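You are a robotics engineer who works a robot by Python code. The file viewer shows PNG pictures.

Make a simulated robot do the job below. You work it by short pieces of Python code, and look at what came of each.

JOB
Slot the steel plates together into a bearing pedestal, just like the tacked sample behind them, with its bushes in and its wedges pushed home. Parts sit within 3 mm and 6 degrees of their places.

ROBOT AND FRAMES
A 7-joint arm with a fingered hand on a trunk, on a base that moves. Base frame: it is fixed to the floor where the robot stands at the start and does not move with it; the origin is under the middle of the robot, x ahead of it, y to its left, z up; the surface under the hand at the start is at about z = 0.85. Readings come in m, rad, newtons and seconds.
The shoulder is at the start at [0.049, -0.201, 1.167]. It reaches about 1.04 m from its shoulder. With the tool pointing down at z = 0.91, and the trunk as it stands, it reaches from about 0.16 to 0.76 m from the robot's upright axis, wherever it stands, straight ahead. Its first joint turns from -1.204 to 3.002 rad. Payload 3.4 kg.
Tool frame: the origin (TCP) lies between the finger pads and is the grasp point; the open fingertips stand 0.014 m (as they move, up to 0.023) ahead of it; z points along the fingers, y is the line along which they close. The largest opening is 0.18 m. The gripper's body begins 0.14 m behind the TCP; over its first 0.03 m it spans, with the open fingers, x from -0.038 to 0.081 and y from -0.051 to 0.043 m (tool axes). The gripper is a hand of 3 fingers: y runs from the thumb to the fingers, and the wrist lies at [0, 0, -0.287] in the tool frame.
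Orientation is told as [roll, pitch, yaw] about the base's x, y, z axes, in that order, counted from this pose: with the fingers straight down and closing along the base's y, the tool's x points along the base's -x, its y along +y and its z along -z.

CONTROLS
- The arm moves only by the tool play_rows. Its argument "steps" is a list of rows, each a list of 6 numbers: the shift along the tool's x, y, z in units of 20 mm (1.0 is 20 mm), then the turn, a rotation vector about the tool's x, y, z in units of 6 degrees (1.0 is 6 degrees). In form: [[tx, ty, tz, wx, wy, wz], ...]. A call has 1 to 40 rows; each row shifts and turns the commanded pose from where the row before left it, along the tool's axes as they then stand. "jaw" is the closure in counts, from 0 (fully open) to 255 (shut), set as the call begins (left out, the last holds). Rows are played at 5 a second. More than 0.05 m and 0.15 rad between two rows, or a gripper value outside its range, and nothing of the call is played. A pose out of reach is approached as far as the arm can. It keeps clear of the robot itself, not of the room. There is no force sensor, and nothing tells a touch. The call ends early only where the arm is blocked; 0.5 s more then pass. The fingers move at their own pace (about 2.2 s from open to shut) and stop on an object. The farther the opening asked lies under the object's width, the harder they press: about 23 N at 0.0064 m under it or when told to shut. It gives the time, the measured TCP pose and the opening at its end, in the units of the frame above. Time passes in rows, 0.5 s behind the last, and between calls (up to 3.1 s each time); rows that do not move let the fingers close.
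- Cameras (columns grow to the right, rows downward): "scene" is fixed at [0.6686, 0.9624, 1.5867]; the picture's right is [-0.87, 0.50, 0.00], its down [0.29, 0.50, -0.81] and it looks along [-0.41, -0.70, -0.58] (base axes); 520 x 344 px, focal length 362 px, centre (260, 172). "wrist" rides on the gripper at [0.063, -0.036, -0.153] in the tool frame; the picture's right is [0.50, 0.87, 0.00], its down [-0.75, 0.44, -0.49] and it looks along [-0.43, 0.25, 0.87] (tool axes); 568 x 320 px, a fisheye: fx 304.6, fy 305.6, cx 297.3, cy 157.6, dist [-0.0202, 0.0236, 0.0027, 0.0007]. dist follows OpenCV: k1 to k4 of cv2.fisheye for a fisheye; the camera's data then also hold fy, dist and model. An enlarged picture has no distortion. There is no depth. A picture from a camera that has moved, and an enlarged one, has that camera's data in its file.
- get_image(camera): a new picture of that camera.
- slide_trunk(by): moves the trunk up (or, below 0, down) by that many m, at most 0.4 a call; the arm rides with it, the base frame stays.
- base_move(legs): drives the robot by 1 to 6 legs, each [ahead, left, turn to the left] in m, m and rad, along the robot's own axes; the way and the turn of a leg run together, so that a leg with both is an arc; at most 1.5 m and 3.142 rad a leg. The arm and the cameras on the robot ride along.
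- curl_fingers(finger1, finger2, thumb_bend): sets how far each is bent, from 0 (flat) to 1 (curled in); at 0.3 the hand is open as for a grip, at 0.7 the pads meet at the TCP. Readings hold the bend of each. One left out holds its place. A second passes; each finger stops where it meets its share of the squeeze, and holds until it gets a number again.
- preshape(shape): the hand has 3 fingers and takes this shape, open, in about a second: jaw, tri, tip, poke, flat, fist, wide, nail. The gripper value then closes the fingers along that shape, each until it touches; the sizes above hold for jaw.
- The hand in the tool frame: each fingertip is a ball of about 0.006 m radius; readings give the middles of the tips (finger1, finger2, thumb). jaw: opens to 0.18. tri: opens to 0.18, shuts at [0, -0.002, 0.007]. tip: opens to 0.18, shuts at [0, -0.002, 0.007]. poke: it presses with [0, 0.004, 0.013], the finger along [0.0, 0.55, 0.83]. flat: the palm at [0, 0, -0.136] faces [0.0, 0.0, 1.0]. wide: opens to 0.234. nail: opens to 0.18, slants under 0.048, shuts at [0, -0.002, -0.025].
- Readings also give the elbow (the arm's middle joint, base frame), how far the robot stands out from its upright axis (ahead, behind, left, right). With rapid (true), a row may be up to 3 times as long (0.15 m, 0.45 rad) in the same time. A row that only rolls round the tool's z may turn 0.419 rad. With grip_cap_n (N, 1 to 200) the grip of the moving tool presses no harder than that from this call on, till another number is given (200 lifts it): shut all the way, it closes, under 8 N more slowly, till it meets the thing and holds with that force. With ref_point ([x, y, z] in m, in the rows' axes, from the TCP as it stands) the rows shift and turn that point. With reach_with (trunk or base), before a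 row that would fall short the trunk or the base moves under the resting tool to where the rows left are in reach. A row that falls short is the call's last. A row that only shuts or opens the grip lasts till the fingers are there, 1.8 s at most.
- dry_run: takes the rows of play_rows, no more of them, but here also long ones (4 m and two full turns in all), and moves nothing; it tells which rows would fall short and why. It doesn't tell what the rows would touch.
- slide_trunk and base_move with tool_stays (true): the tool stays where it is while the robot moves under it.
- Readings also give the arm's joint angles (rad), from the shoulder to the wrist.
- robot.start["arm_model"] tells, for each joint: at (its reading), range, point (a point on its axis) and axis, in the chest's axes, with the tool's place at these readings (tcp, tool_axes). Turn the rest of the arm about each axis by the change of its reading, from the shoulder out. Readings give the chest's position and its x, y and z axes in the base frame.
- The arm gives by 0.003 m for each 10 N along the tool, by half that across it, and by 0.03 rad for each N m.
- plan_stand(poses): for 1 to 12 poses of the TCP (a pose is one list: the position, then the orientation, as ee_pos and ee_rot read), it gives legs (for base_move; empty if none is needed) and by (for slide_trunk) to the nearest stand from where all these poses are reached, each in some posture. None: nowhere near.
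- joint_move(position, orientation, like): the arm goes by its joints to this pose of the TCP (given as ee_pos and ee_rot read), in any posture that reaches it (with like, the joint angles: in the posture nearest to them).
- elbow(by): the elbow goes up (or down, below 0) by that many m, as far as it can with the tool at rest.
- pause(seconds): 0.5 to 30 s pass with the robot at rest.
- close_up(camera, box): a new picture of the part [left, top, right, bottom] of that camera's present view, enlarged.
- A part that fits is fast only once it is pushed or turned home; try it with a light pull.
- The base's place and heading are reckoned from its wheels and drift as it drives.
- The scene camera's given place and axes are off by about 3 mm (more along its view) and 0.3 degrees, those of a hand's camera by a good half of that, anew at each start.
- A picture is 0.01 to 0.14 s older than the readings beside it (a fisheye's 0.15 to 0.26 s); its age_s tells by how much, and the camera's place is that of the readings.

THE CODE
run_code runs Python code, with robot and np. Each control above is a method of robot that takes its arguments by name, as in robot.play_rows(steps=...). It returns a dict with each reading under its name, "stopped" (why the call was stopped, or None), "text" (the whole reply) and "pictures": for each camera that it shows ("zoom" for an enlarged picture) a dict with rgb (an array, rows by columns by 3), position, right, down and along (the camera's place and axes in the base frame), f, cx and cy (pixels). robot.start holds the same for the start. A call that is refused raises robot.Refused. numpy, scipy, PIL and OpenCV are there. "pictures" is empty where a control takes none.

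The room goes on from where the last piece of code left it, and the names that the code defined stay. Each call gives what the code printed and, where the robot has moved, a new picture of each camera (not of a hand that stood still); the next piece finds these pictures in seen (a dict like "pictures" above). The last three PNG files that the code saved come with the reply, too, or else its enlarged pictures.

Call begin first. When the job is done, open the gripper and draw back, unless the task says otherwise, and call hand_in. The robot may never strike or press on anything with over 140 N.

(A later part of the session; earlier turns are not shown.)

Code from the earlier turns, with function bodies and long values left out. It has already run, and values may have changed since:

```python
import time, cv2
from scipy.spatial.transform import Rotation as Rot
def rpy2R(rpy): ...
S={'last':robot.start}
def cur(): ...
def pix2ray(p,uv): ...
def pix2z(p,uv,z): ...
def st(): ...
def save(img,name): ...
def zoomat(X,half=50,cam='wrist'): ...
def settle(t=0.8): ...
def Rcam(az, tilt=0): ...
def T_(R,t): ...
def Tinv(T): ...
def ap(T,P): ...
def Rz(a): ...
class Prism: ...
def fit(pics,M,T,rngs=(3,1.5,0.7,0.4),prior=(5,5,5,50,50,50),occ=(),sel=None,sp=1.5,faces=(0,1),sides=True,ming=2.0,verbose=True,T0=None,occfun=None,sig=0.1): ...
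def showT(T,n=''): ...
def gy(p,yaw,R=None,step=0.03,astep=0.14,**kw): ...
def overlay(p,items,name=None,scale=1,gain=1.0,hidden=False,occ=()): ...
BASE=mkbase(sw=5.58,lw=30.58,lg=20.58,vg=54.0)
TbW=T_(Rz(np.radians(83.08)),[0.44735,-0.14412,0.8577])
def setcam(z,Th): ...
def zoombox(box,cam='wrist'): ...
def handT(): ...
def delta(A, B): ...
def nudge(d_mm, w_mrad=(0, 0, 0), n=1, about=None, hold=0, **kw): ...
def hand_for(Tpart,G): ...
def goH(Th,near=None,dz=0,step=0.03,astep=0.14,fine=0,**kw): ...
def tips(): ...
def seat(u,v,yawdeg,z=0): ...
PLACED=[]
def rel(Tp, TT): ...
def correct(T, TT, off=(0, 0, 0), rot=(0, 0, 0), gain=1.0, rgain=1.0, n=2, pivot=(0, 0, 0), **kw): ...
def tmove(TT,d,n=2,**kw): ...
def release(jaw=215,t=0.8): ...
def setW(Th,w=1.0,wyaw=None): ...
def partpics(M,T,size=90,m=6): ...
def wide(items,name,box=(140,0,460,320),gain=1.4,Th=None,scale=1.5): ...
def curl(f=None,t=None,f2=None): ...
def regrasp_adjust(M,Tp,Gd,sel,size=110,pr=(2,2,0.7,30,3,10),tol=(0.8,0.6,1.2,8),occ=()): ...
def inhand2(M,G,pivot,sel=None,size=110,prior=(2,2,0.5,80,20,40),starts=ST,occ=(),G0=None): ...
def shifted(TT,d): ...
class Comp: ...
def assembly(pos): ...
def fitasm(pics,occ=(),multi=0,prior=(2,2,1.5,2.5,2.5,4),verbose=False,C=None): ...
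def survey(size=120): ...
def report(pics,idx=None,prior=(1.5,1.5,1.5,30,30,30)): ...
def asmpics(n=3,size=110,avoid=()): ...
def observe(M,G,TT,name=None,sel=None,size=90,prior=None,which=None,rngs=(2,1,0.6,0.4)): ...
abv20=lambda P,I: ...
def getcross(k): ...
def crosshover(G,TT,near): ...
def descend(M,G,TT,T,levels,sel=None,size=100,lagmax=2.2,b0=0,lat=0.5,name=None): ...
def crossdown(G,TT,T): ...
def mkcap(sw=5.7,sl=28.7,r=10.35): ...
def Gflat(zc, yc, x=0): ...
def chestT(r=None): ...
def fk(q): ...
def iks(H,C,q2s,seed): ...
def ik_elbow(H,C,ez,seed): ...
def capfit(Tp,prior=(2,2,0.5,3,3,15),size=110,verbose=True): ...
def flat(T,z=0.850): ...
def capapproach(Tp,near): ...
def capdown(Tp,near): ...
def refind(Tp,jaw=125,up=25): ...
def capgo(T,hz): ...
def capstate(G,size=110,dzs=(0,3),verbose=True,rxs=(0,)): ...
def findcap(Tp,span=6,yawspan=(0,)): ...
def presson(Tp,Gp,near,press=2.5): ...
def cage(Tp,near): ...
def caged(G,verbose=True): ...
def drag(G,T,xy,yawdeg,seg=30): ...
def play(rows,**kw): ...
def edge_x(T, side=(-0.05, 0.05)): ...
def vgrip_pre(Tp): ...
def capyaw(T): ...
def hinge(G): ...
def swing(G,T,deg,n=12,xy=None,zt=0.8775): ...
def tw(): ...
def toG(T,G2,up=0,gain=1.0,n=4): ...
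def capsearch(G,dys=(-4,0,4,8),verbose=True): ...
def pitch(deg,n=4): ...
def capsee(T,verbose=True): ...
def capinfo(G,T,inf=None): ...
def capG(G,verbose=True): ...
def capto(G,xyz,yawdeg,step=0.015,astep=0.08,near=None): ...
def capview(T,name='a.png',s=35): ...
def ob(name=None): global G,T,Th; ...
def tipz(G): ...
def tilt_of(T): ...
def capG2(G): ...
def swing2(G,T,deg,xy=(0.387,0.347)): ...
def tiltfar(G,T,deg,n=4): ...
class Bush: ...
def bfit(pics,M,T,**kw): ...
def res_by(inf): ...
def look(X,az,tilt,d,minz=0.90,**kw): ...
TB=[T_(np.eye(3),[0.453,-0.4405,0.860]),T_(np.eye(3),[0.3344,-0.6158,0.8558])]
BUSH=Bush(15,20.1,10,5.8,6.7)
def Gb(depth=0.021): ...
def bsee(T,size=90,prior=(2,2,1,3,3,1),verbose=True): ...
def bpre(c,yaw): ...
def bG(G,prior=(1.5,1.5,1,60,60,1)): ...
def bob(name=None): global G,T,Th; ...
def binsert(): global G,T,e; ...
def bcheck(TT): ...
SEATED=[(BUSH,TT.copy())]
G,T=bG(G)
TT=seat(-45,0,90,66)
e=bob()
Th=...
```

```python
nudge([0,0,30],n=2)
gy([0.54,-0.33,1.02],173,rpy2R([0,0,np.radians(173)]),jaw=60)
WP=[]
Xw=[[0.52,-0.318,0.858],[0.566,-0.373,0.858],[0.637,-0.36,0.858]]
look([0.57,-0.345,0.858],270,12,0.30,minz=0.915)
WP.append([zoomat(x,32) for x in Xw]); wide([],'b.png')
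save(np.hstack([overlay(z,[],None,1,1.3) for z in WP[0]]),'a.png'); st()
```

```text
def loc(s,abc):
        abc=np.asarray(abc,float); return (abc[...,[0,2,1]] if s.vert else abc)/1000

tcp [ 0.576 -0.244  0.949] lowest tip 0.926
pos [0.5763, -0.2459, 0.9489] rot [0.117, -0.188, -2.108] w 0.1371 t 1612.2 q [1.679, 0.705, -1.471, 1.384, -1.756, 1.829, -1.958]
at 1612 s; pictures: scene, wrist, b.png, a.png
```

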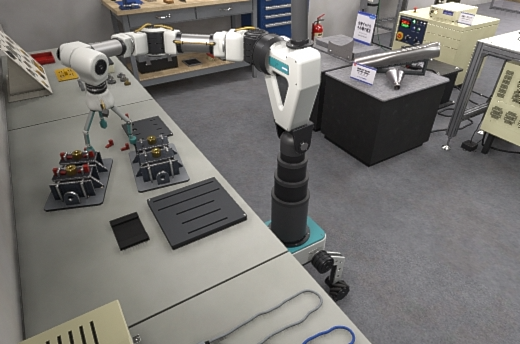

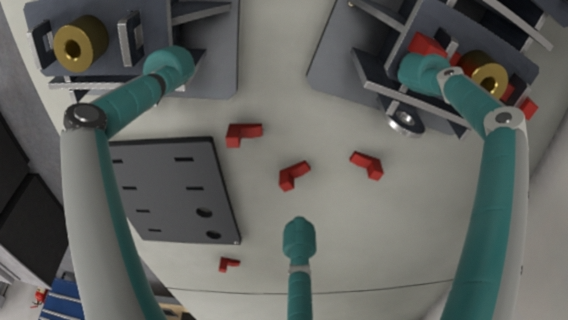

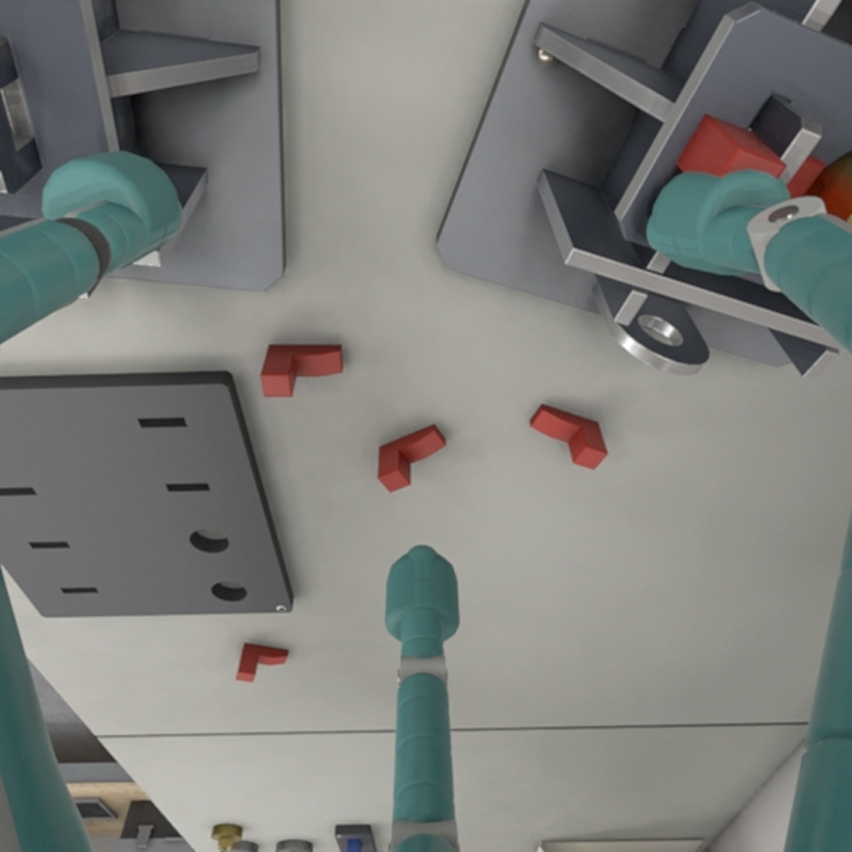

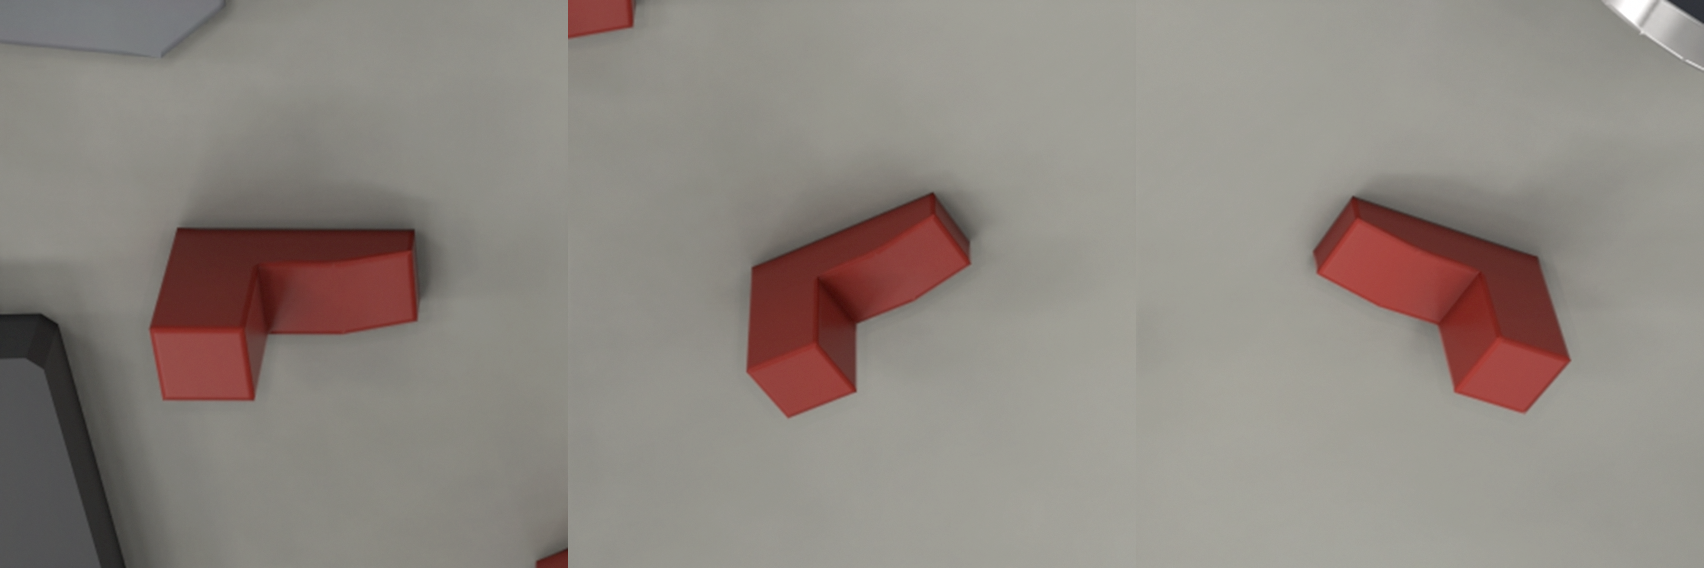

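```python
print(np.round(ap(handT(),np.array(S['last']['fingertips']))*1000,1))
nudge([0,0,60],n=3); settle(0.5)
z=WP[0][0]
def tri_plane(z,uv,p0,n):
    d=pix2ray(z,np.array(uv,float)); o=np.array(z['position']); t=((np.array(p0)-o)@n)/(d@n); return o+d*t[:,None]
b=pix2z(z,np.array([[177.5,228.5],[415,230]]),0.850); print(np.round(b*1000,1))
ax=(b[1]-b[0]); L=np.linalg.norm(ax); ax/=L; nrm=np.cross([0,0,1],ax); print('L',L*1000,'yaw',np.degrees(np.arctan2(ax[1],ax[0])))
P=tri_plane(z,[[177.5,228.5],[415,230],[413,250],[340,263],[259,266],[245,328],[151,328]],b[0],nrm)
print(np.round(np.c_[(P-b[0])@ax,P[:,2]-0.85]*1000,2))
print(np.round((pix2z(z,np.array([[163,399.],[254,399]]),P[-1,2])-b[0])@np.c_[ax,nrm]*1000,2))
save(cv2.resize(overlay(z,[],None,1,1.6)[190:430,120:450],None,fx=3.4,fy=3.4,interpolation=cv2.INTER_CUBIC),'a.png')
```

```text
[[ 633.8 -219.9  933.9]
 [ 571.  -326.5  957.1]
 [ 505.9 -216.4  933.6]]
[[ 504.7 -313.8  850. ]
 [ 536.6 -314.5  850. ]]
L 31.914737216117366 yaw -1.1209512086769566
[[ 0.   -0.  ]
 [31.91  0.  ]
 [32.01  4.54]
 [22.61  7.52]
 [12.04  8.29]
 [12.02 21.44]
 [ 0.12 21.55]]
[[ -0.06 -11.81]
 [ 11.82 -11.73]]
at 1615 s; pictures: scene, wrist, a.png
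```

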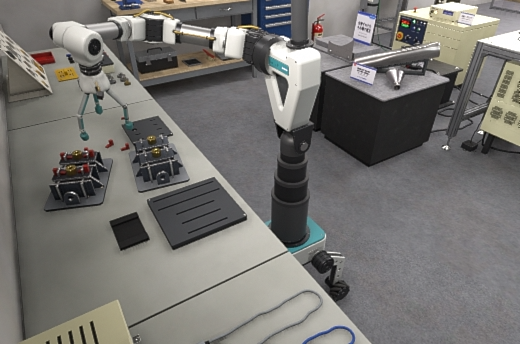

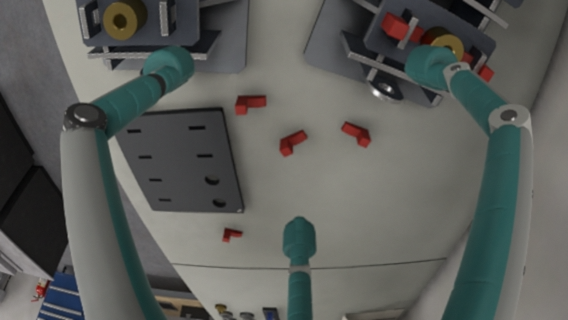

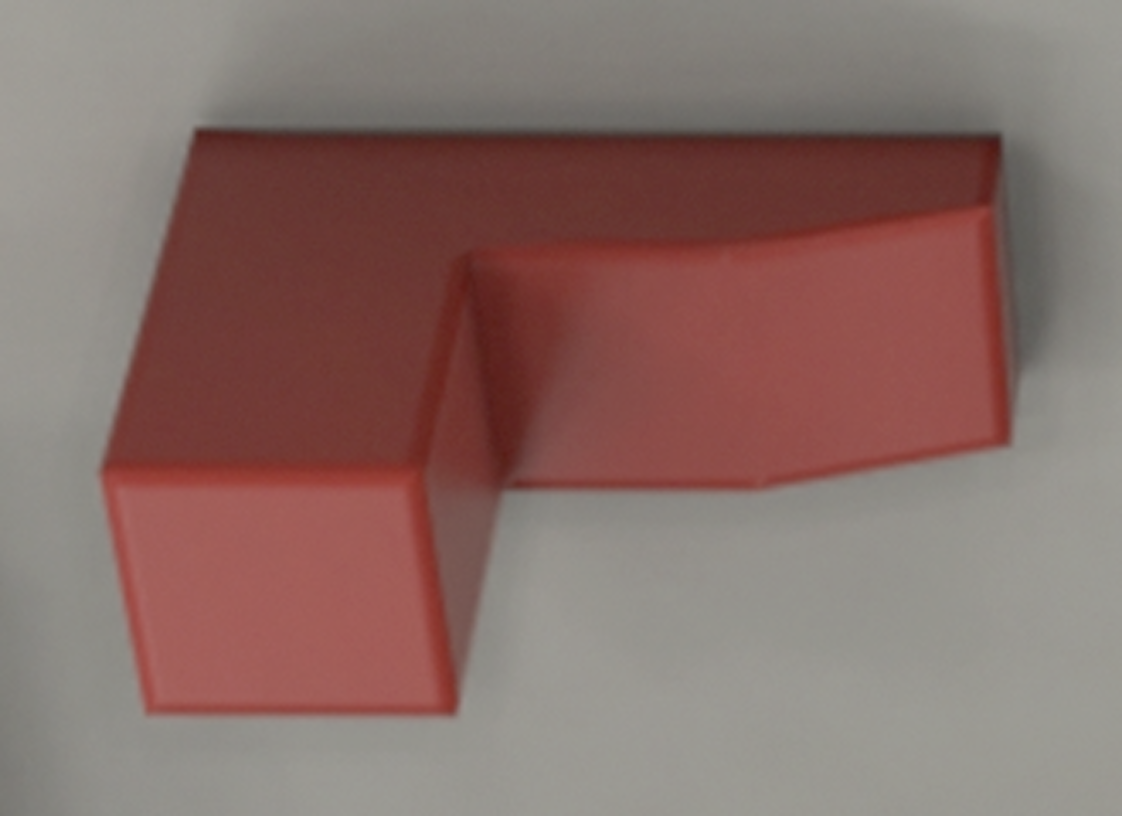

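```python
a=robot.start['pictures']['scene']['rgb']; b=robot.get_image(camera='scene')['pictures']['scene']['rgb']
crop=lambda im: cv2.resize(im[135:220,35:125],None,fx=6,fy=6,interpolation=cv2.INTER_CUBIC)
d=np.abs(a.astype(int)-b.astype(int)).clip(0,60).astype(np.uint8)*4
save(np.hstack([crop(a),crop(b),crop(d)]),'a.png')
z=zoombox([370,0,470,100]); save(z['rgb'],'b.png')
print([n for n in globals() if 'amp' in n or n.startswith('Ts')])
print(Rot.from_matrix(Rcam(270,12)).as_euler('xyz'), rpy2R([0.117,-0.188,-2.108]).T@Rcam(270,12))
```

```text
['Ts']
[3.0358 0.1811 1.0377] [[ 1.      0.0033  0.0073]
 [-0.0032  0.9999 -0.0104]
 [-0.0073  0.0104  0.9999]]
at 1615 s; pictures: a.png, b.png
```

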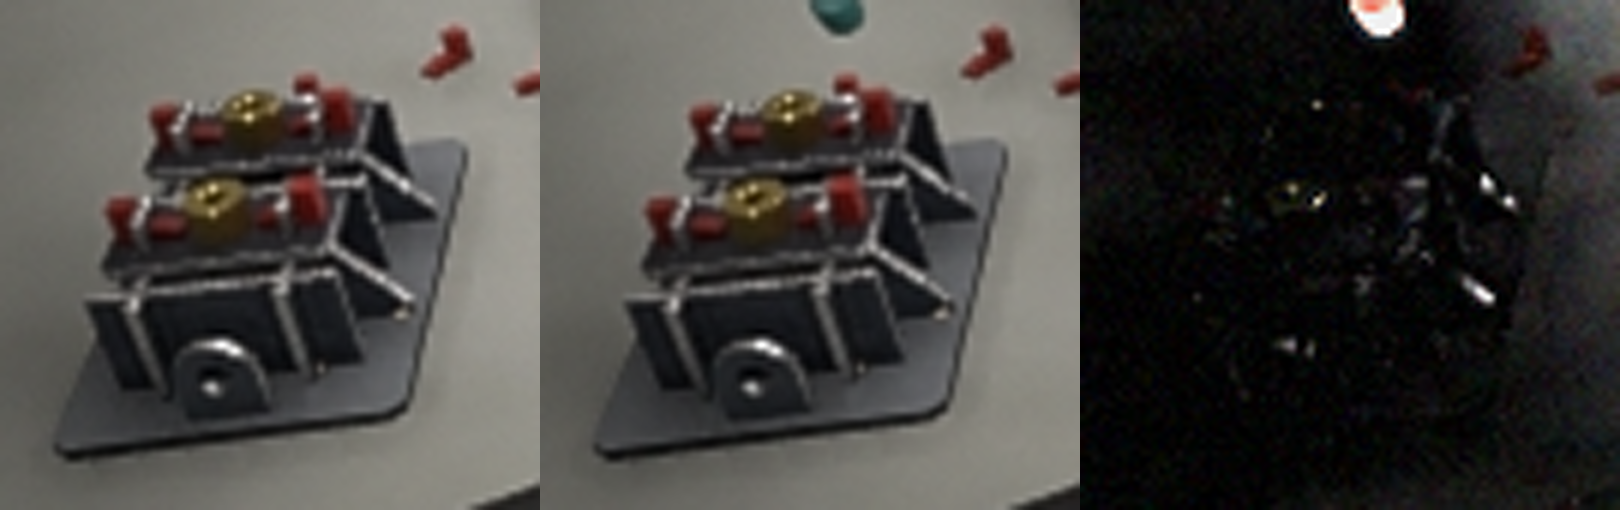

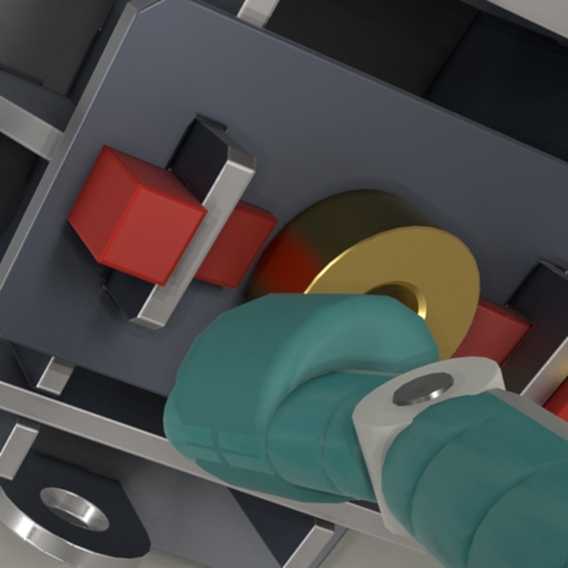

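```python
hc=pix2z(z,np.array([[155.,230]]),0.946)[0]; print('sample head',np.round(hc*1000,1)); zS=z
def wedge(H=21.8,h1=8.5,h2=7.7,a2=22.5,h3=4.7,L=32,W=11.9):
    return Prism([[(0,0),(L,0),(L,h3),(a2,h2),(12,h1),(12,H),(0,H)]],-W/2,W/2,vert=True,name='wedge')
WEDGE=wedge()
def wpose(z,uvs):
    b=pix2z(z,np.array(uvs,float),0.850); ax=b[1]-b[0]; ax/=np.linalg.norm(ax); n=np.cross([0,0,1],ax)
    if n@(np.array(z['position'])-b[0])>0: n=-n
    return T_(Rz(np.arctan2(ax[1],ax[0])),b[0]+n*0.006)
TW=[wpose(WP[0][0],[[177.5,228.5],[415,230]]),wpose(WP[0][1],[[752-568,267],[933-568,193]]),wpose(WP[0][2],[[1538-1136,257],[1354-1136,197]])]
def edge_res(inf):
    out={}
    for k in sorted(set(map(tuple,inf['I'][:,1:]))):
        m=(inf['I'][:,1:]==k).all(1); out[k]=(round(float(np.median(inf['res'][m])),2),int(m.sum()))
    return {('%d%s'%(k[0],'LRv'[k[1]])):v for k,v in out.items()}
ims=[]
for i in range(3):
    Tw,inf=fit(WP[0][i],WEDGE,TW[i],prior=(3,3,1,3,3,50),rngs=(1.2,0.8,0.5),sp=0.7); TW[i]=Tw; showT(Tw); print(edge_res(inf))
    ims.append(overlay(WP[0][i],[(WEDGE,Tw)],None,2,1.5)[300:900,250:950])
save(np.hstack(ims),'a.png')
```

```text
sample head [ 640.8 -203.3  946. ]
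wedge inl 262 / 284 / 295 rms 0.063 dx [-0.12  0.17 -0.11  0.39  0.61 -2.12] sd [0.1  0.3  0.4  2.61 2.62 4.08]
 t [ 504.47 -319.64  849.9 ] rpy deg [ 0.02  0.04 -1.24]
{'0R': (0.01, 45), '1L': (-0.11, 6), '1R': (0.02, 6), '1v': (-0.0, 17), '2L': (0.02, 13), '2R': (0.01, 13), '2v': (0.05, 17), '3L': (-0.16, 14), '3R': (-0.15, 10), '4L': (-0.08, 18), '4R': (0.12, 13), '4v': (0.26, 15), '5L': (0.04, 16), '5R': (0.0, 16), '5v': (-0.1, 17), '6L': (0.16, 1), '6R': (-0.01, 30), '6v': (0.01, 17)}
wedge inl 234 / 293 / 294 rms 0.070 dx [-0.27 -0.26 -0.4   0.23 -0.29  7.38] sd [0.04 0.42 0.43 2.87 2.68 4.72]
 t [ 552.72 -382.88  849.6 ] rpy deg [ 0.   -0.02 29.05]
{'0R': (0.01, 45), '1L': (-0.08, 6), '1R': (0.3, 6), '1v': (-0.0, 17), '2L': (0.07, 13), '2R': (-0.05, 13), '2v': (0.05, 17), '3L': (-0.14, 14), '3R': (-0.29, 13), '4L': (-0.07, 18), '4R': (0.01, 18), '4v': (0.32, 17), '5L': (0.06, 16), '5R': (-0.22, 16), '5v': (0.05, 17), '6R': (-0.11, 30), '6v': (-0.05, 17)}
wedge inl 239 / 291 / 294 rms 0.076 dx [ 0.19 -0.28 -0.46  0.3  -0.   -3.52] sd [0.14 0.39 0.41 2.72 2.83 4.48]
 t [ 655.6  -367.84  849.54] rpy deg [ -0.02  -0.01 156.94]
{'0L': (-0.03, 45), '1L': (-0.34, 6), '1R': (0.14, 6), '1v': (0.01, 17), '2L': (-0.05, 13), '2R': (-0.08, 13), '2v': (0.08, 17), '3L': (0.13, 14), '3R': (0.12, 14), '4L': (0.21, 15), '4R': (0.12, 18), '4v': (-0.34, 17), '5L': (0.03, 16), '5R': (-0.05, 16), '5v': (-0.11, 17), '6L': (0.08, 30), '6v': (0.0, 17)}
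at 1615 s; pictures: none, as the robot has not moved
```

```python
WEDGE=wedge(H=21.8,h1=8.65,h2=7.8,a2=22.5,h3=4.7,L=32,W=11.9)
Gw=T_(np.array([[0,1,0],[1,0,0],[0,0,-1.]]),[0,0.0005,0.0225])
def wsee(T,size=80,prior=(2,2,1,3,3,60),verbose=True,rngs=(2.5,1.2,0.6,0.4),occ=()):
    pics=partpics(WEDGE,T,size); T,inf=fit(pics,WEDGE,T,prior=prior,rngs=rngs,sp=0.6,verbose=False,occ=occ)
    G=Tinv(pics[0]['Th'])@T; S['wp']=pics
    if verbose: print('wedge',np.round(T[:3,3]*1000,1),np.round(Rot.from_matrix(T[:3,:3]).as_euler('xyz',degrees=True),1),'G',np.round(G[:3,3]*1000,1),np.round(rel(G,Gw)[3:]),inf['n'],'/',inf['nv'])
    return G,T
def wpre(T,near,dyaw=0):
    Gx=Gw@T_(Rz(np.radians(dyaw)),[0,0,0]); Gx[:3,3]+=ap(Gw,[0.0065,0,0])-ap(Gx,[0.0065,0,0])
    goH(hand_for(flat(T),Gx),near=near,dz=0.11); curl(0.635,0.61)
    goH(hand_for(flat(T),Gx),dz=0.035,fine=1); settle(0.6); st(); G,T=wsee(T,prior=(4,4,1,3,3,60))
    for hz in (13,0,0,0):
        d=delta(handT(),hand_for(flat(T,T[2,3]),Gx)); d[2]+=hz
        if hz==0 and np.abs(d[:3]).max()<0.8: break
        nudge(d[:3]*[0.8,0.8,0.95],d[3:]*0.7*(np.abs(d[3:]).max()>8),n=3); settle(0.6); G,T=wsee(T)
    return G,T
G,T=wpre(TW[0],269); wide([(WEDGE,T)],'c.png',box=(220,50,400,230))
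```

```text
curl 0.635 0.61 [0.63, 0.63, 0.61] None w 0.0279 tips [[18.6, 11.4, 7.6], [-19.2, 10.6, 7.2], [-0.6, -26.9, 7.1]]
pos [0.5099, -0.3138, 0.9078] rot [-0.004, -0.002, -1.585] w 0.0279 t 1621.3 q [1.676, 1.061, -1.573, 1.604, -1.562, 1.593, -2.573]
wedge [ 504.4 -319.5  850.3] [ 0.  0. -1.] G [-0.5  0.1 57.2] [ 2. -4.  1.] 234 / 321
wedge [ 504.4 -319.7  849.8] [ 0.  -0.  -1.1] G [ 0.4  1.9 36.3] [-1. -1.  2.] 249 / 319
wedge [ 505.2 -319.8  850.8] [ 0.  0. -1.] G [-0.8  0.6 23.1] [ 1. -2.  3.] 268 / 319
at 1625 s; pictures: scene, wrist, c.png
```

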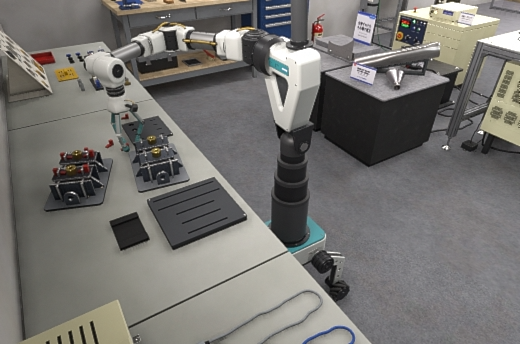

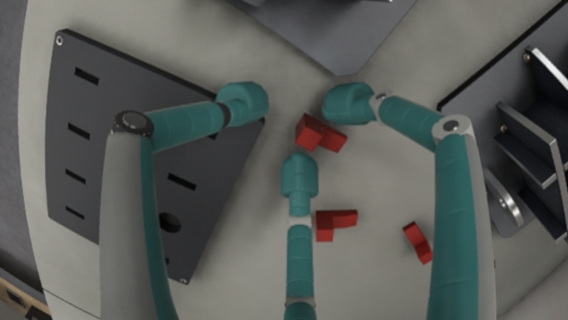

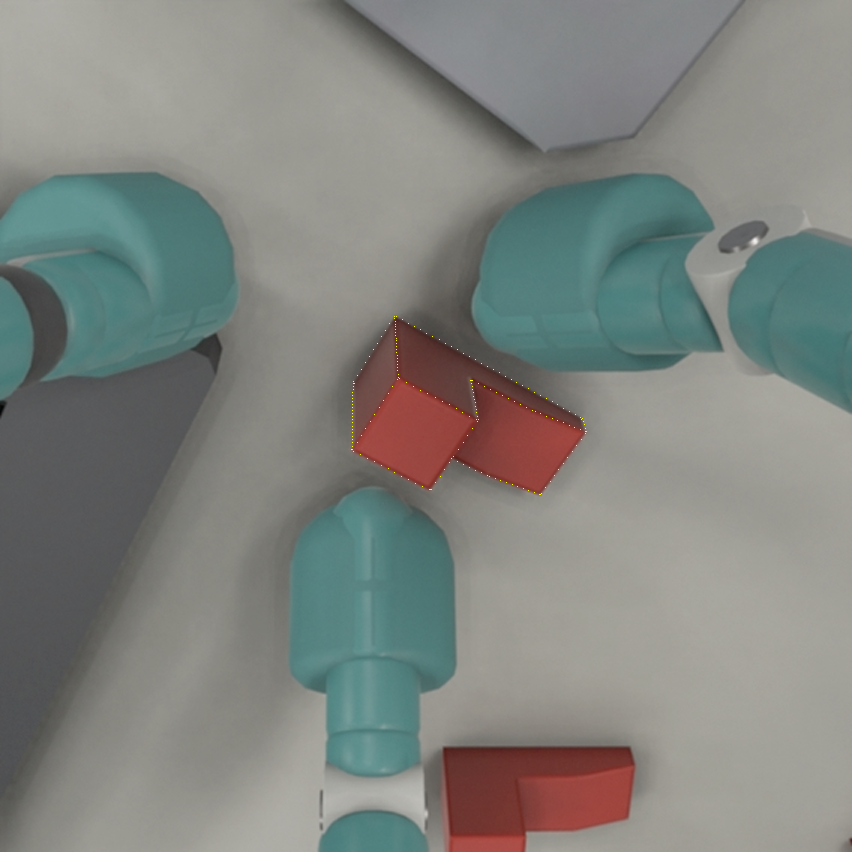

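```python
play([[0.]*6],grip_cap_n=12); settle(0.5); tips()
curl(0.655); G,T=wsee(T,prior=(3,3,1,30,30,60))
curl(0.715); G,T=wsee(T,prior=(3,3,1,60,100,100)); wide([(WEDGE,T)],'a.png',box=(220,50,400,230))
```

```text
w 0.0279 tips [[18.6, 11.4, 7.6], [-19.2, 10.6, 7.2], [-0.6, -26.9, 7.1]]
curl 0.655 None [0.65, 0.65, 0.61] None w 0.0242 tips [[15.2, 9.1, 6.2], [-15.3, 8.6, 6.4], [-0.6, -26.9, 7.1]]
wedge [ 505.2 -319.8  850.8] [-0.  0. -1.] G [-0.7  0.6 23.1] [-0. -2.  3.] 240 / 319
curl 0.715 None [0.68, 0.68, 0.61] None w 0.0173 tips [[10.3, 3.6, 8.1], [-10.7, 3.8, 8.1], [-0.6, -26.9, 7.1]]
wedge [ 505.2 -319.2  850.3] [ 0.5 -2.3 -0.2] G [-0.1  0.7 23.9] [ 10. -42.  18.] 55 / 321
at 1628 s; pictures: scene, wrist, a.png
```

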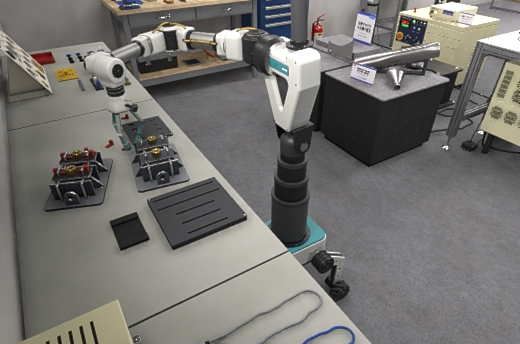

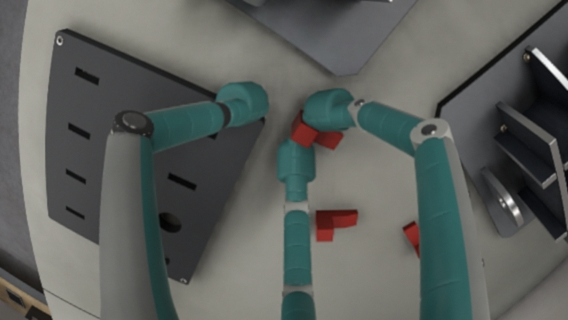

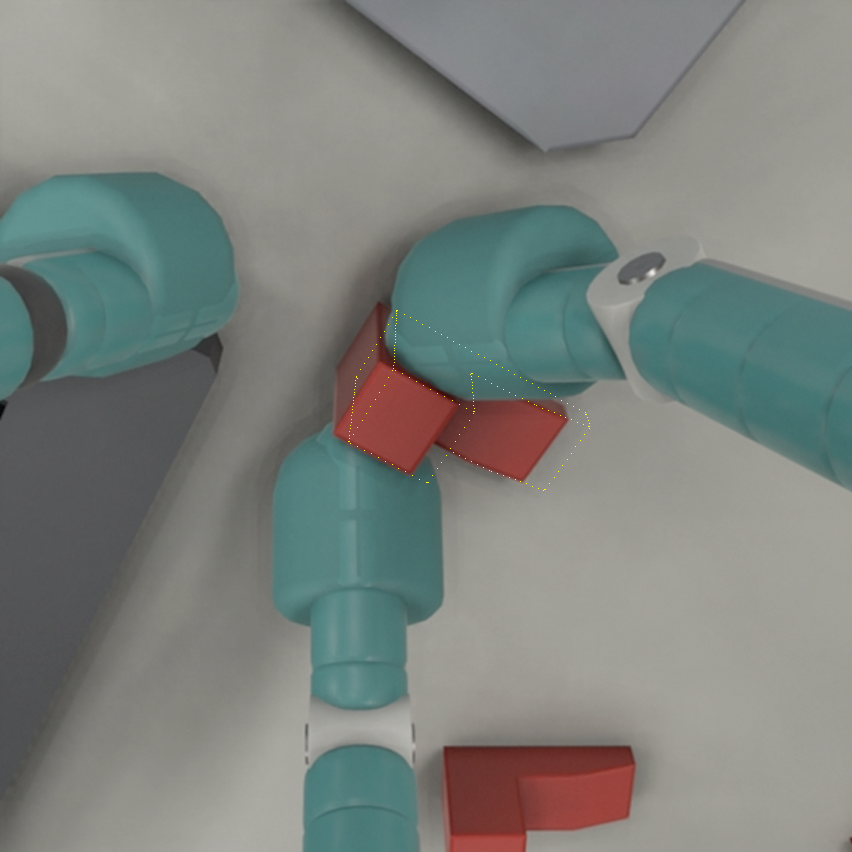

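```python
def wG(G,dys=(0,),prior=(2,2,1,40,120,100),verbose=True,anchor=None):
    pics=partpics(WEDGE,S['W']@T_(cur()[1],cur()[0])@G,90); Th=pics[0]['Th']; best=None
    for dy in dys:
        T,inf=fit(pics,WEDGE,Th@T_(np.eye(3),[0,dy/1000,0])@G,prior=prior,rngs=(2,1.2,0.6,0.4),sp=0.5,verbose=False)
        if best is None or inf['n']>best[1]['n']: best=(T,inf)
    T,inf=best; G=Tinv(Th)@T; S['wp']=pics
    if verbose: print('wedge',np.round(T[:3,3]*1000,1),np.round(Rot.from_matrix(T[:3,:3]).as_euler('xyz',degrees=True),1),'G',np.round(G[:3,3]*1000,1),np.round(rel(G,Gw)[3:]),inf['n'],'/',inf['nv'],'%.2f'%inf['rms'])
    return G,T
G=Gw.copy(); G[:3,3]=[0,-0.0025,0.0232]
G,T=wG(G,(-1.5,0,1.5),prior=(2,2,0.5,10,10,100))
nudge([0,0,5],n=3); settle(0.6); G,T=wG(G)
nudge([0,0,20],n=3); settle(0.6); G,T=wG(G); tips(); wide([(WEDGE,T)],'a.png',box=(250,80,370,200))
```

```text
wedge [ 501.9 -319.1  850.9] [-0.1  0.  -1.6] G [-0.1 -2.6 23.2] [-2. -2. -7.] 229 / 383 0.04
wedge [ 502.1 -319.6  854.8] [ 0.1  1.8 -0.1] G [-0.1 -3.  23.2] [ 2. 30. 20.] 223 / 382 0.03
wedge [ 502.3 -319.5  874.4] [-0.   1.7  0.2] G [-0.3 -2.8 23.5] [-0. 27. 23.] 226 / 382 0.05
w 0.0173 tips [[10.3, 3.6, 8.1], [-10.7, 3.8, 8.1], [-0.6, -26.9, 7.1]]
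at 1632 s; pictures: scene, wrist, a.png
```

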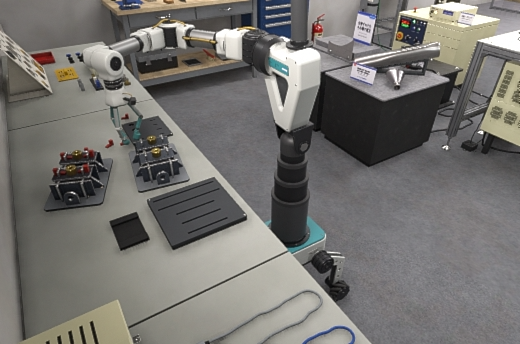

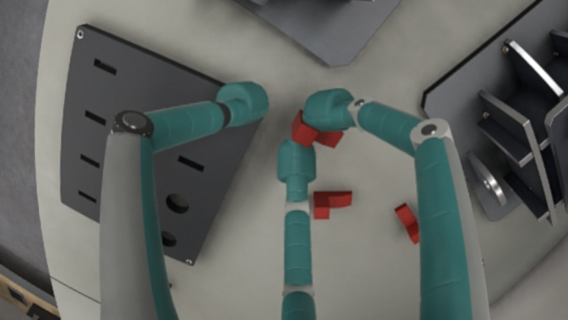

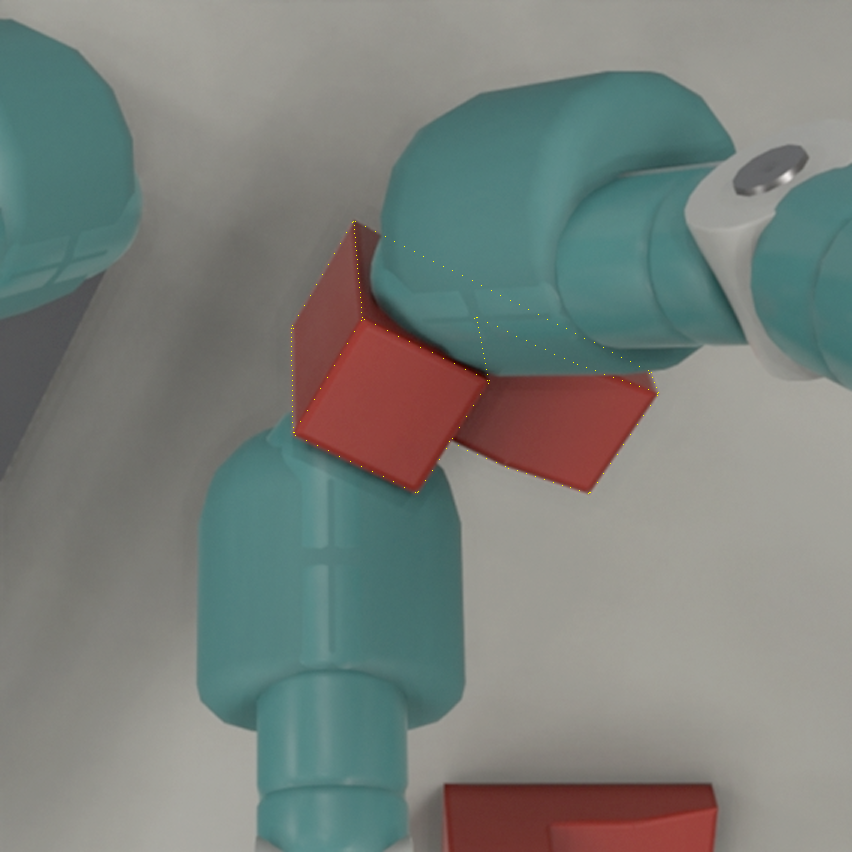

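```python
def wob(name=None):
    global G,T,Th
    G,T,Th=observe(WEDGE,G,TT,name,None,90); return rel(T,TT)
def wview(name='a.png',box=(250,70,390,210),gain=1.5):
    wide([(WEDGE,T),(BASE,TbW)]+PLACED,name,Th=Th,box=box,gain=gain)
def wcarry(near):
    nudge([0,0,(0.975-T[2,3])*1000],n=5)
    goH(hand_for(TT@T_(np.eye(3),[-0.030,0,0.05]),G),near=near,step=0.02,astep=0.1); settle(0.6)
    return wG(G)
TT=seat(-45,50.5,-90,66); showT(TT)
G,T=wcarry(263); st(); print(S['last']['elbow'])
goH(hand_for(TT@T_(np.eye(3),[-0.030,0,0.015]),G),step=0.01); settle(0.6)
S['G0']=G.copy(); S['pprior']=(2,2,0.5,40,120,100)
e=wob(); wview(box=(210,30,430,250))
```

```text
t [ 391.8  -182.71  924.  ] rpy deg [ 0.    0.   -6.92]
wedge [ 361.2 -177.9  973. ] [ 0.1  0.4 -6.7] G [-0.1 -3.  23.1] [ 3. 36. 27.] 216 / 382 0.04
pos [0.368, -0.1734, 0.9959] rot [0.028, 0.0, -1.708] w 0.0173 t 1636.2 q [1.848, 0.97, -1.51, 2.096, -1.393, 1.702, -1.854]
[0.2445, -0.4997, 1.2349]
err [-30.62  -0.12  17.32] [-1. -0.  8.] slip [-0.05  0.06  0.18] [-0.  1.  1.] nb 1643 / 1956 np 160 / 279 0.04 dW [-0.6  0.   1.1]
at 1638 s; pictures: scene, wrist, a.png
```

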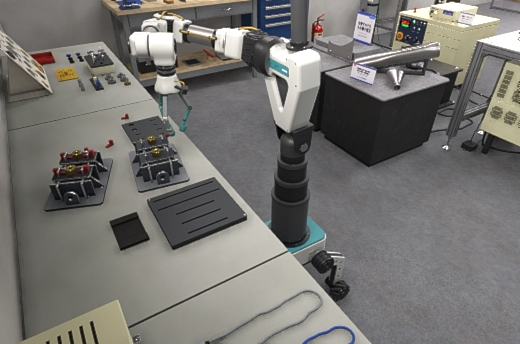

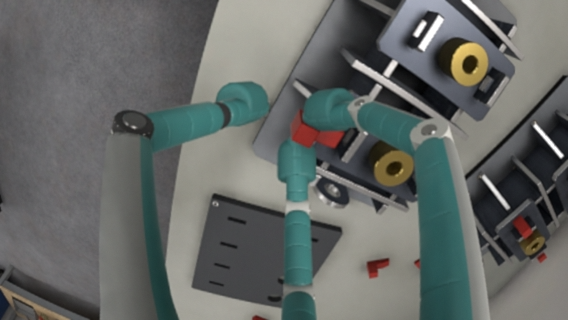

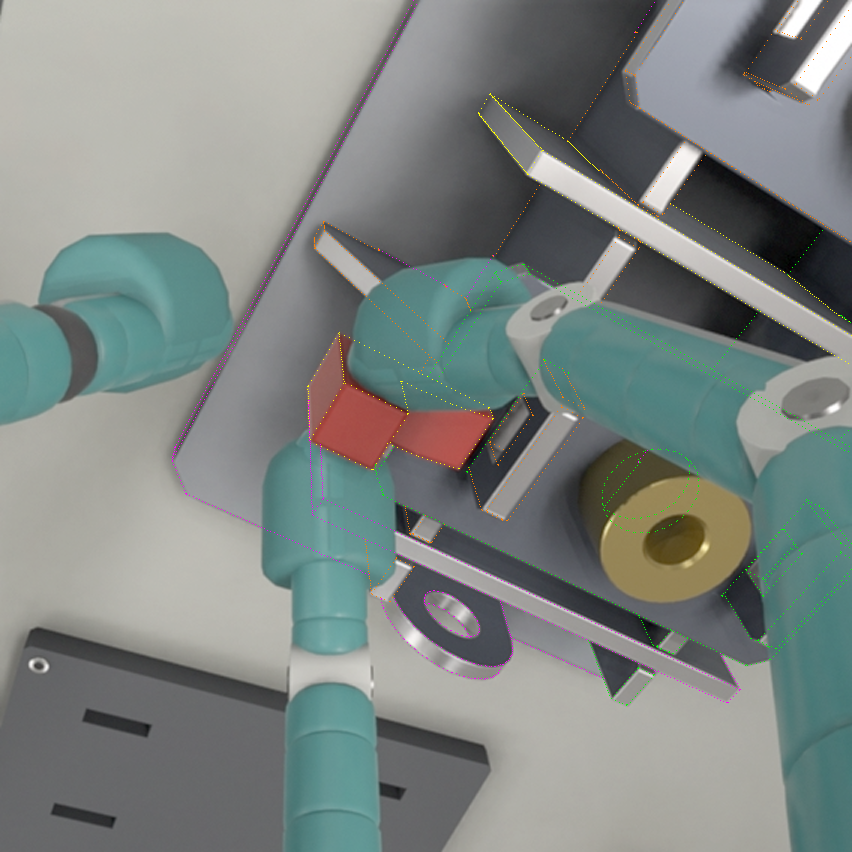

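```python
setW(Th)
correct(T,TT,(-26,0,5),rgain=0.7,n=3); e=wob()
correct(T,TT,(-23.5,0,2.3),rgain=0,gain=0.9); e=wob()
def tiperr(e): return e[1]+e[5]*0.032
print('tip y',tiperr(e))
def wzoom(name='a.png',s=30,a=0.034):
    z=zoomat(ap(T,[a,0,0.004]),s); setcam(z,Th); save(np.hstack([overlay(z,[(WEDGE,T),(BASE,TbW)]+PLACED,None,1.3,1.7),overlay(z,[],None,1.3,1.9)]),name)
wzoom()
```

```text
W corr [-0.6  0.   1.1  1.2  0.7  1.7]
err [-25.89  -0.9    4.4 ] [-0.  1. -2.] slip [-0.    0.   -0.01] [ 0.  0. -0.] nb 1579 / 1879 np 161 / 279 0.04 dW [0.5 0.9 0.6]
err [-23.65   0.09   2.43] [-0.  1. -2.] slip [-0.  0. -0.] [ 0.  0. -0.] nb 1541 / 1881 np 161 / 279 0.04 dW [0.2 1.1 0.4]
tip y 0.022132303934888256
at 1641 s; pictures: scene, wrist, a.png
```

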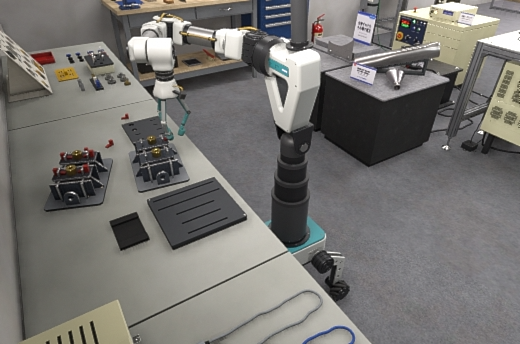

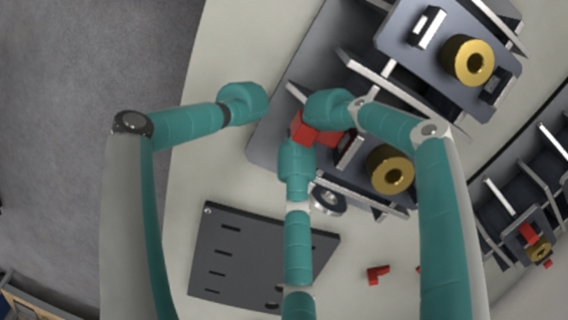

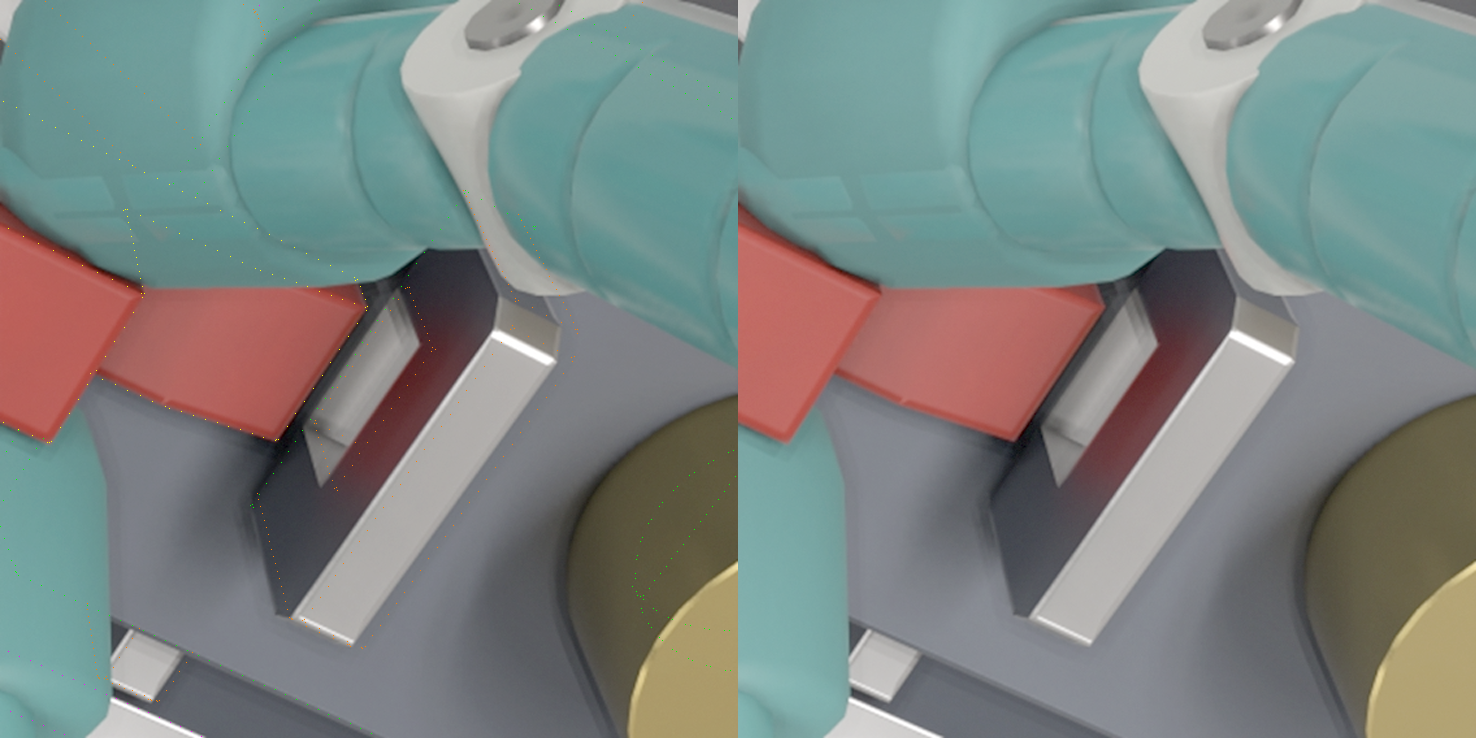

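```python
for k,(M,Tk) in enumerate(PLACED): print(k,M.name,np.round(rel(Tk,TbW),1))
WEBI=[k for k,(M,Tk) in enumerate(PLACED) if M.name.startswith('web')]; print(np.round(PLACED[WEBI[0]][0].loops[1:],2) if len(PLACED[WEBI[0]][0].loops)==3 else [l.round(2).tolist() for l in PLACED[WEBI[0]][0].loops])
def tabfit(verbose=True):
    Xt=ap(TT,[0.0155,0,0.010]); k=min(WEBI,key=lambda k:abs(ap(Tinv(PLACED[k][1]),Xt)[1])); M,Tk=PLACED[k]; a0=M.abc(ap(Tinv(Tk),Xt))[0]
    z=zoomat(Xt,30); setcam(z,Th)
    Tf,inf=fit(z,M,Tk,sel=lambda P,I:(P[:,1]>66.5)&(np.abs(P[:,0]-a0)<16),prior=(1,1,0.3,1,1,1),rngs=(1.5,1,0.6,0.4),sp=0.5,occ=[(WEDGE,T)]+PLACED[11:13],verbose=False)
    d=TT[:3,:3].T@(ap(Tf,ap(Tinv(Tk),Xt))-Xt)*1000
    if verbose: print('  tab off',np.round(d,2),inf['n'],'/',inf['nv'])
    S['tab']=(M,Tf,z); return d
d=tabfit(); M,Tf,z=S['tab']; overlay(z,[(WEDGE,T),(M,Tf)],'a.png',1.5,1.8,occ=PLACED[11:13])
```

```text
0 gusset [   45.    -54.      0.3     0.      0.  -1570.8]
1 gusset [  -45.    -54.      0.3     0.      0.  -1570.8]
2 gusset [ -45.    54.     0.3    0.     0.  1570.8]
3 gusset [  45.    54.     0.3    0.     0.  1570.8]
4 lug [ -118.      0.      0.3     0.      0.  -1570.8]
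5 lug [  118.      0.      0.3     0.      0.  -1570.8]
6 web [  0.  -35.    0.3   0.    0.    0. ]
7 web [  -0.    35.     0.3    0.     0.  3141.6]
8 cross [    0.      0.      0.3     0.      0.  -1570.8]
9 cross [ -85.     0.     0.3    0.     0.  1570.8]
10 cross [   85.      0.      0.3     0.      0.  -1570.8]
11 cap [  -45.      0.     60.3     0.      0.  -1570.8]
12 cap [   45.      0.     60.3     0.      0.  -1570.8]
[[[-51.3  65.7]
  [-38.7  65.7]
  [-38.7  75.7]
  [-51.3  75.7]]

 [[ 38.7  65.7]
  [ 51.3  65.7]
  [ 51.3  75.7]
  [ 38.7  75.7]]]
  tab off [-0.92 -0.33 -0.02] 216 / 297
at 1641 s; pictures: a.png
```

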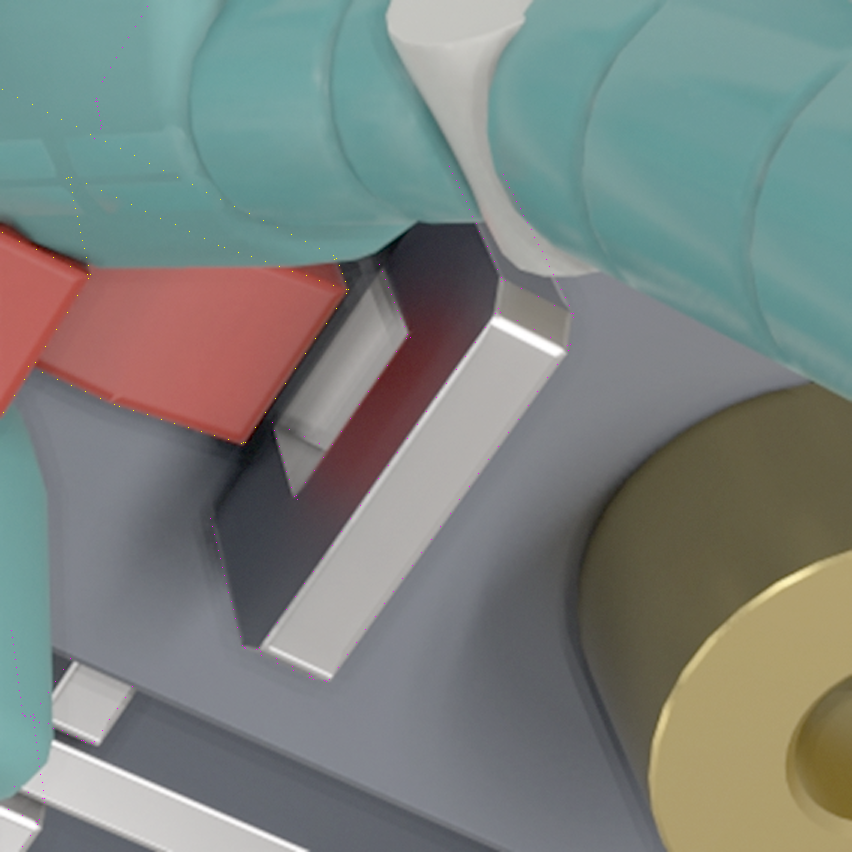

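```python
def wstate():
    e=wob(); d=tabfit(False); ey=e[1]+e[5]*0.032-d[1]; gap=-(e[0]-d[0])-19.5
    tipz_=e[2]-e[4]*0.032
    print('   gap %.2f tip y %.2f tip z %.2f'%(gap,ey,tipz_),'tab',np.round(d,2)); return e,gap,ey,tipz_
def wenter():
    global e
    e,gap,ey,tz=wstate()
    for i in range(8):
        if gap<2.2 and abs(ey)<0.25: break
        tmove(TT,[np.clip(gap-1.5,-1,2),np.clip(-0.7*ey,-0.8,0.8),np.clip(0.5*(2.3-tz),-0.6,0.6)]); e,gap,ey,tz=wstate()
    lag=0
    while gap>-3:
        g0=gap; tmove(TT,[1.3,np.clip(-0.5*ey,-0.3,0.3),0]); e,gap,ey,tz=wstate()
        lag=max(0,0.8*lag+1.3-(g0-gap))
        if lag>1.7 or np.abs(e[3:]).max()>70: print('blocked',lag); return False
    return True
ok=wenter(); print(ok); wzoom(a=0.03)
```

```text
err [-23.64   0.09   2.41] [-0.  1. -2.] slip [-0.    0.    0.01] [-0.  0. -0.] nb 1523 / 1873 np 162 / 279 0.04 dW [0.2 1.1 0.4]
   gap 3.22 tip y 0.33 tip z 2.38 tab [-0.93 -0.32 -0.01]
err [-22.08   0.01   3.02] [-0.  3. -4.] slip [ 0.02 -0.05 -0.16] [ 0.  2. -2.] nb 1529 / 1827 np 160 / 279 0.05 dW [-0.6  0.5  0.4]
   gap 1.59 tip y 0.17 tip z 2.93 tab [-0.99 -0.29 -0.01]
err [-20.79  -0.03   2.35] [-0.  2. -4.] slip [-0.01  0.01  0.05] [-0. -1.  0.] nb 1535 / 1831 np 160 / 279 0.04 dW [0.1 0.5 1.1]
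   gap 0.31 tip y 0.13 tip z 2.27 tab [-0.98 -0.28 -0.01]
err [-19.25  -0.17   2.99] [ 0.  3. -5.] slip [ 0.01 -0.02 -0.07] [ 0.  1. -1.] nb 1588 / 1861 np 156 / 278 0.04 dW [-0.9  0.6  1.1]
   gap -1.25 tip y -0.18 tip z 2.90 tab [-1.   -0.14 -0.03]
err [-17.7   -0.18   2.82] [ 1.  3. -4.] slip [-0.01  0.04  0.11] [ 0. -1.  1.] nb 1560 / 1849 np 133 / 256 0.04 dW [-0.3  0.7  1.2]
   gap -2.81 tip y -0.33 tip z 2.73 tab [-1.01  0.04  0.  ]
err [-18.     0.52   2.53] [ 1.  2. -4.] slip [ 0.  0. -0.] [-0. -0. -0.] nb 1577 / 1860 np 135 / 271 0.04 dW [-0.1  0.6  0.8]
   gap -2.50 tip y 0.69 tip z 2.47 tab [-1.01 -0.29 -0.  ]
err [-15.79   0.18   2.79] [ 1.  3. -3.] slip [-0.   -0.01 -0.  ] [-0.  0.  0.] nb 1521 / 1789 np 129 / 247 0.04 dW [-0.3  0.9  1.2]
   gap -4.65 tip y 0.05 tip z 2.69 tab [-0.94  0.02  0.  ]
True
at 1650 s; pictures: scene, wrist, a.png
```

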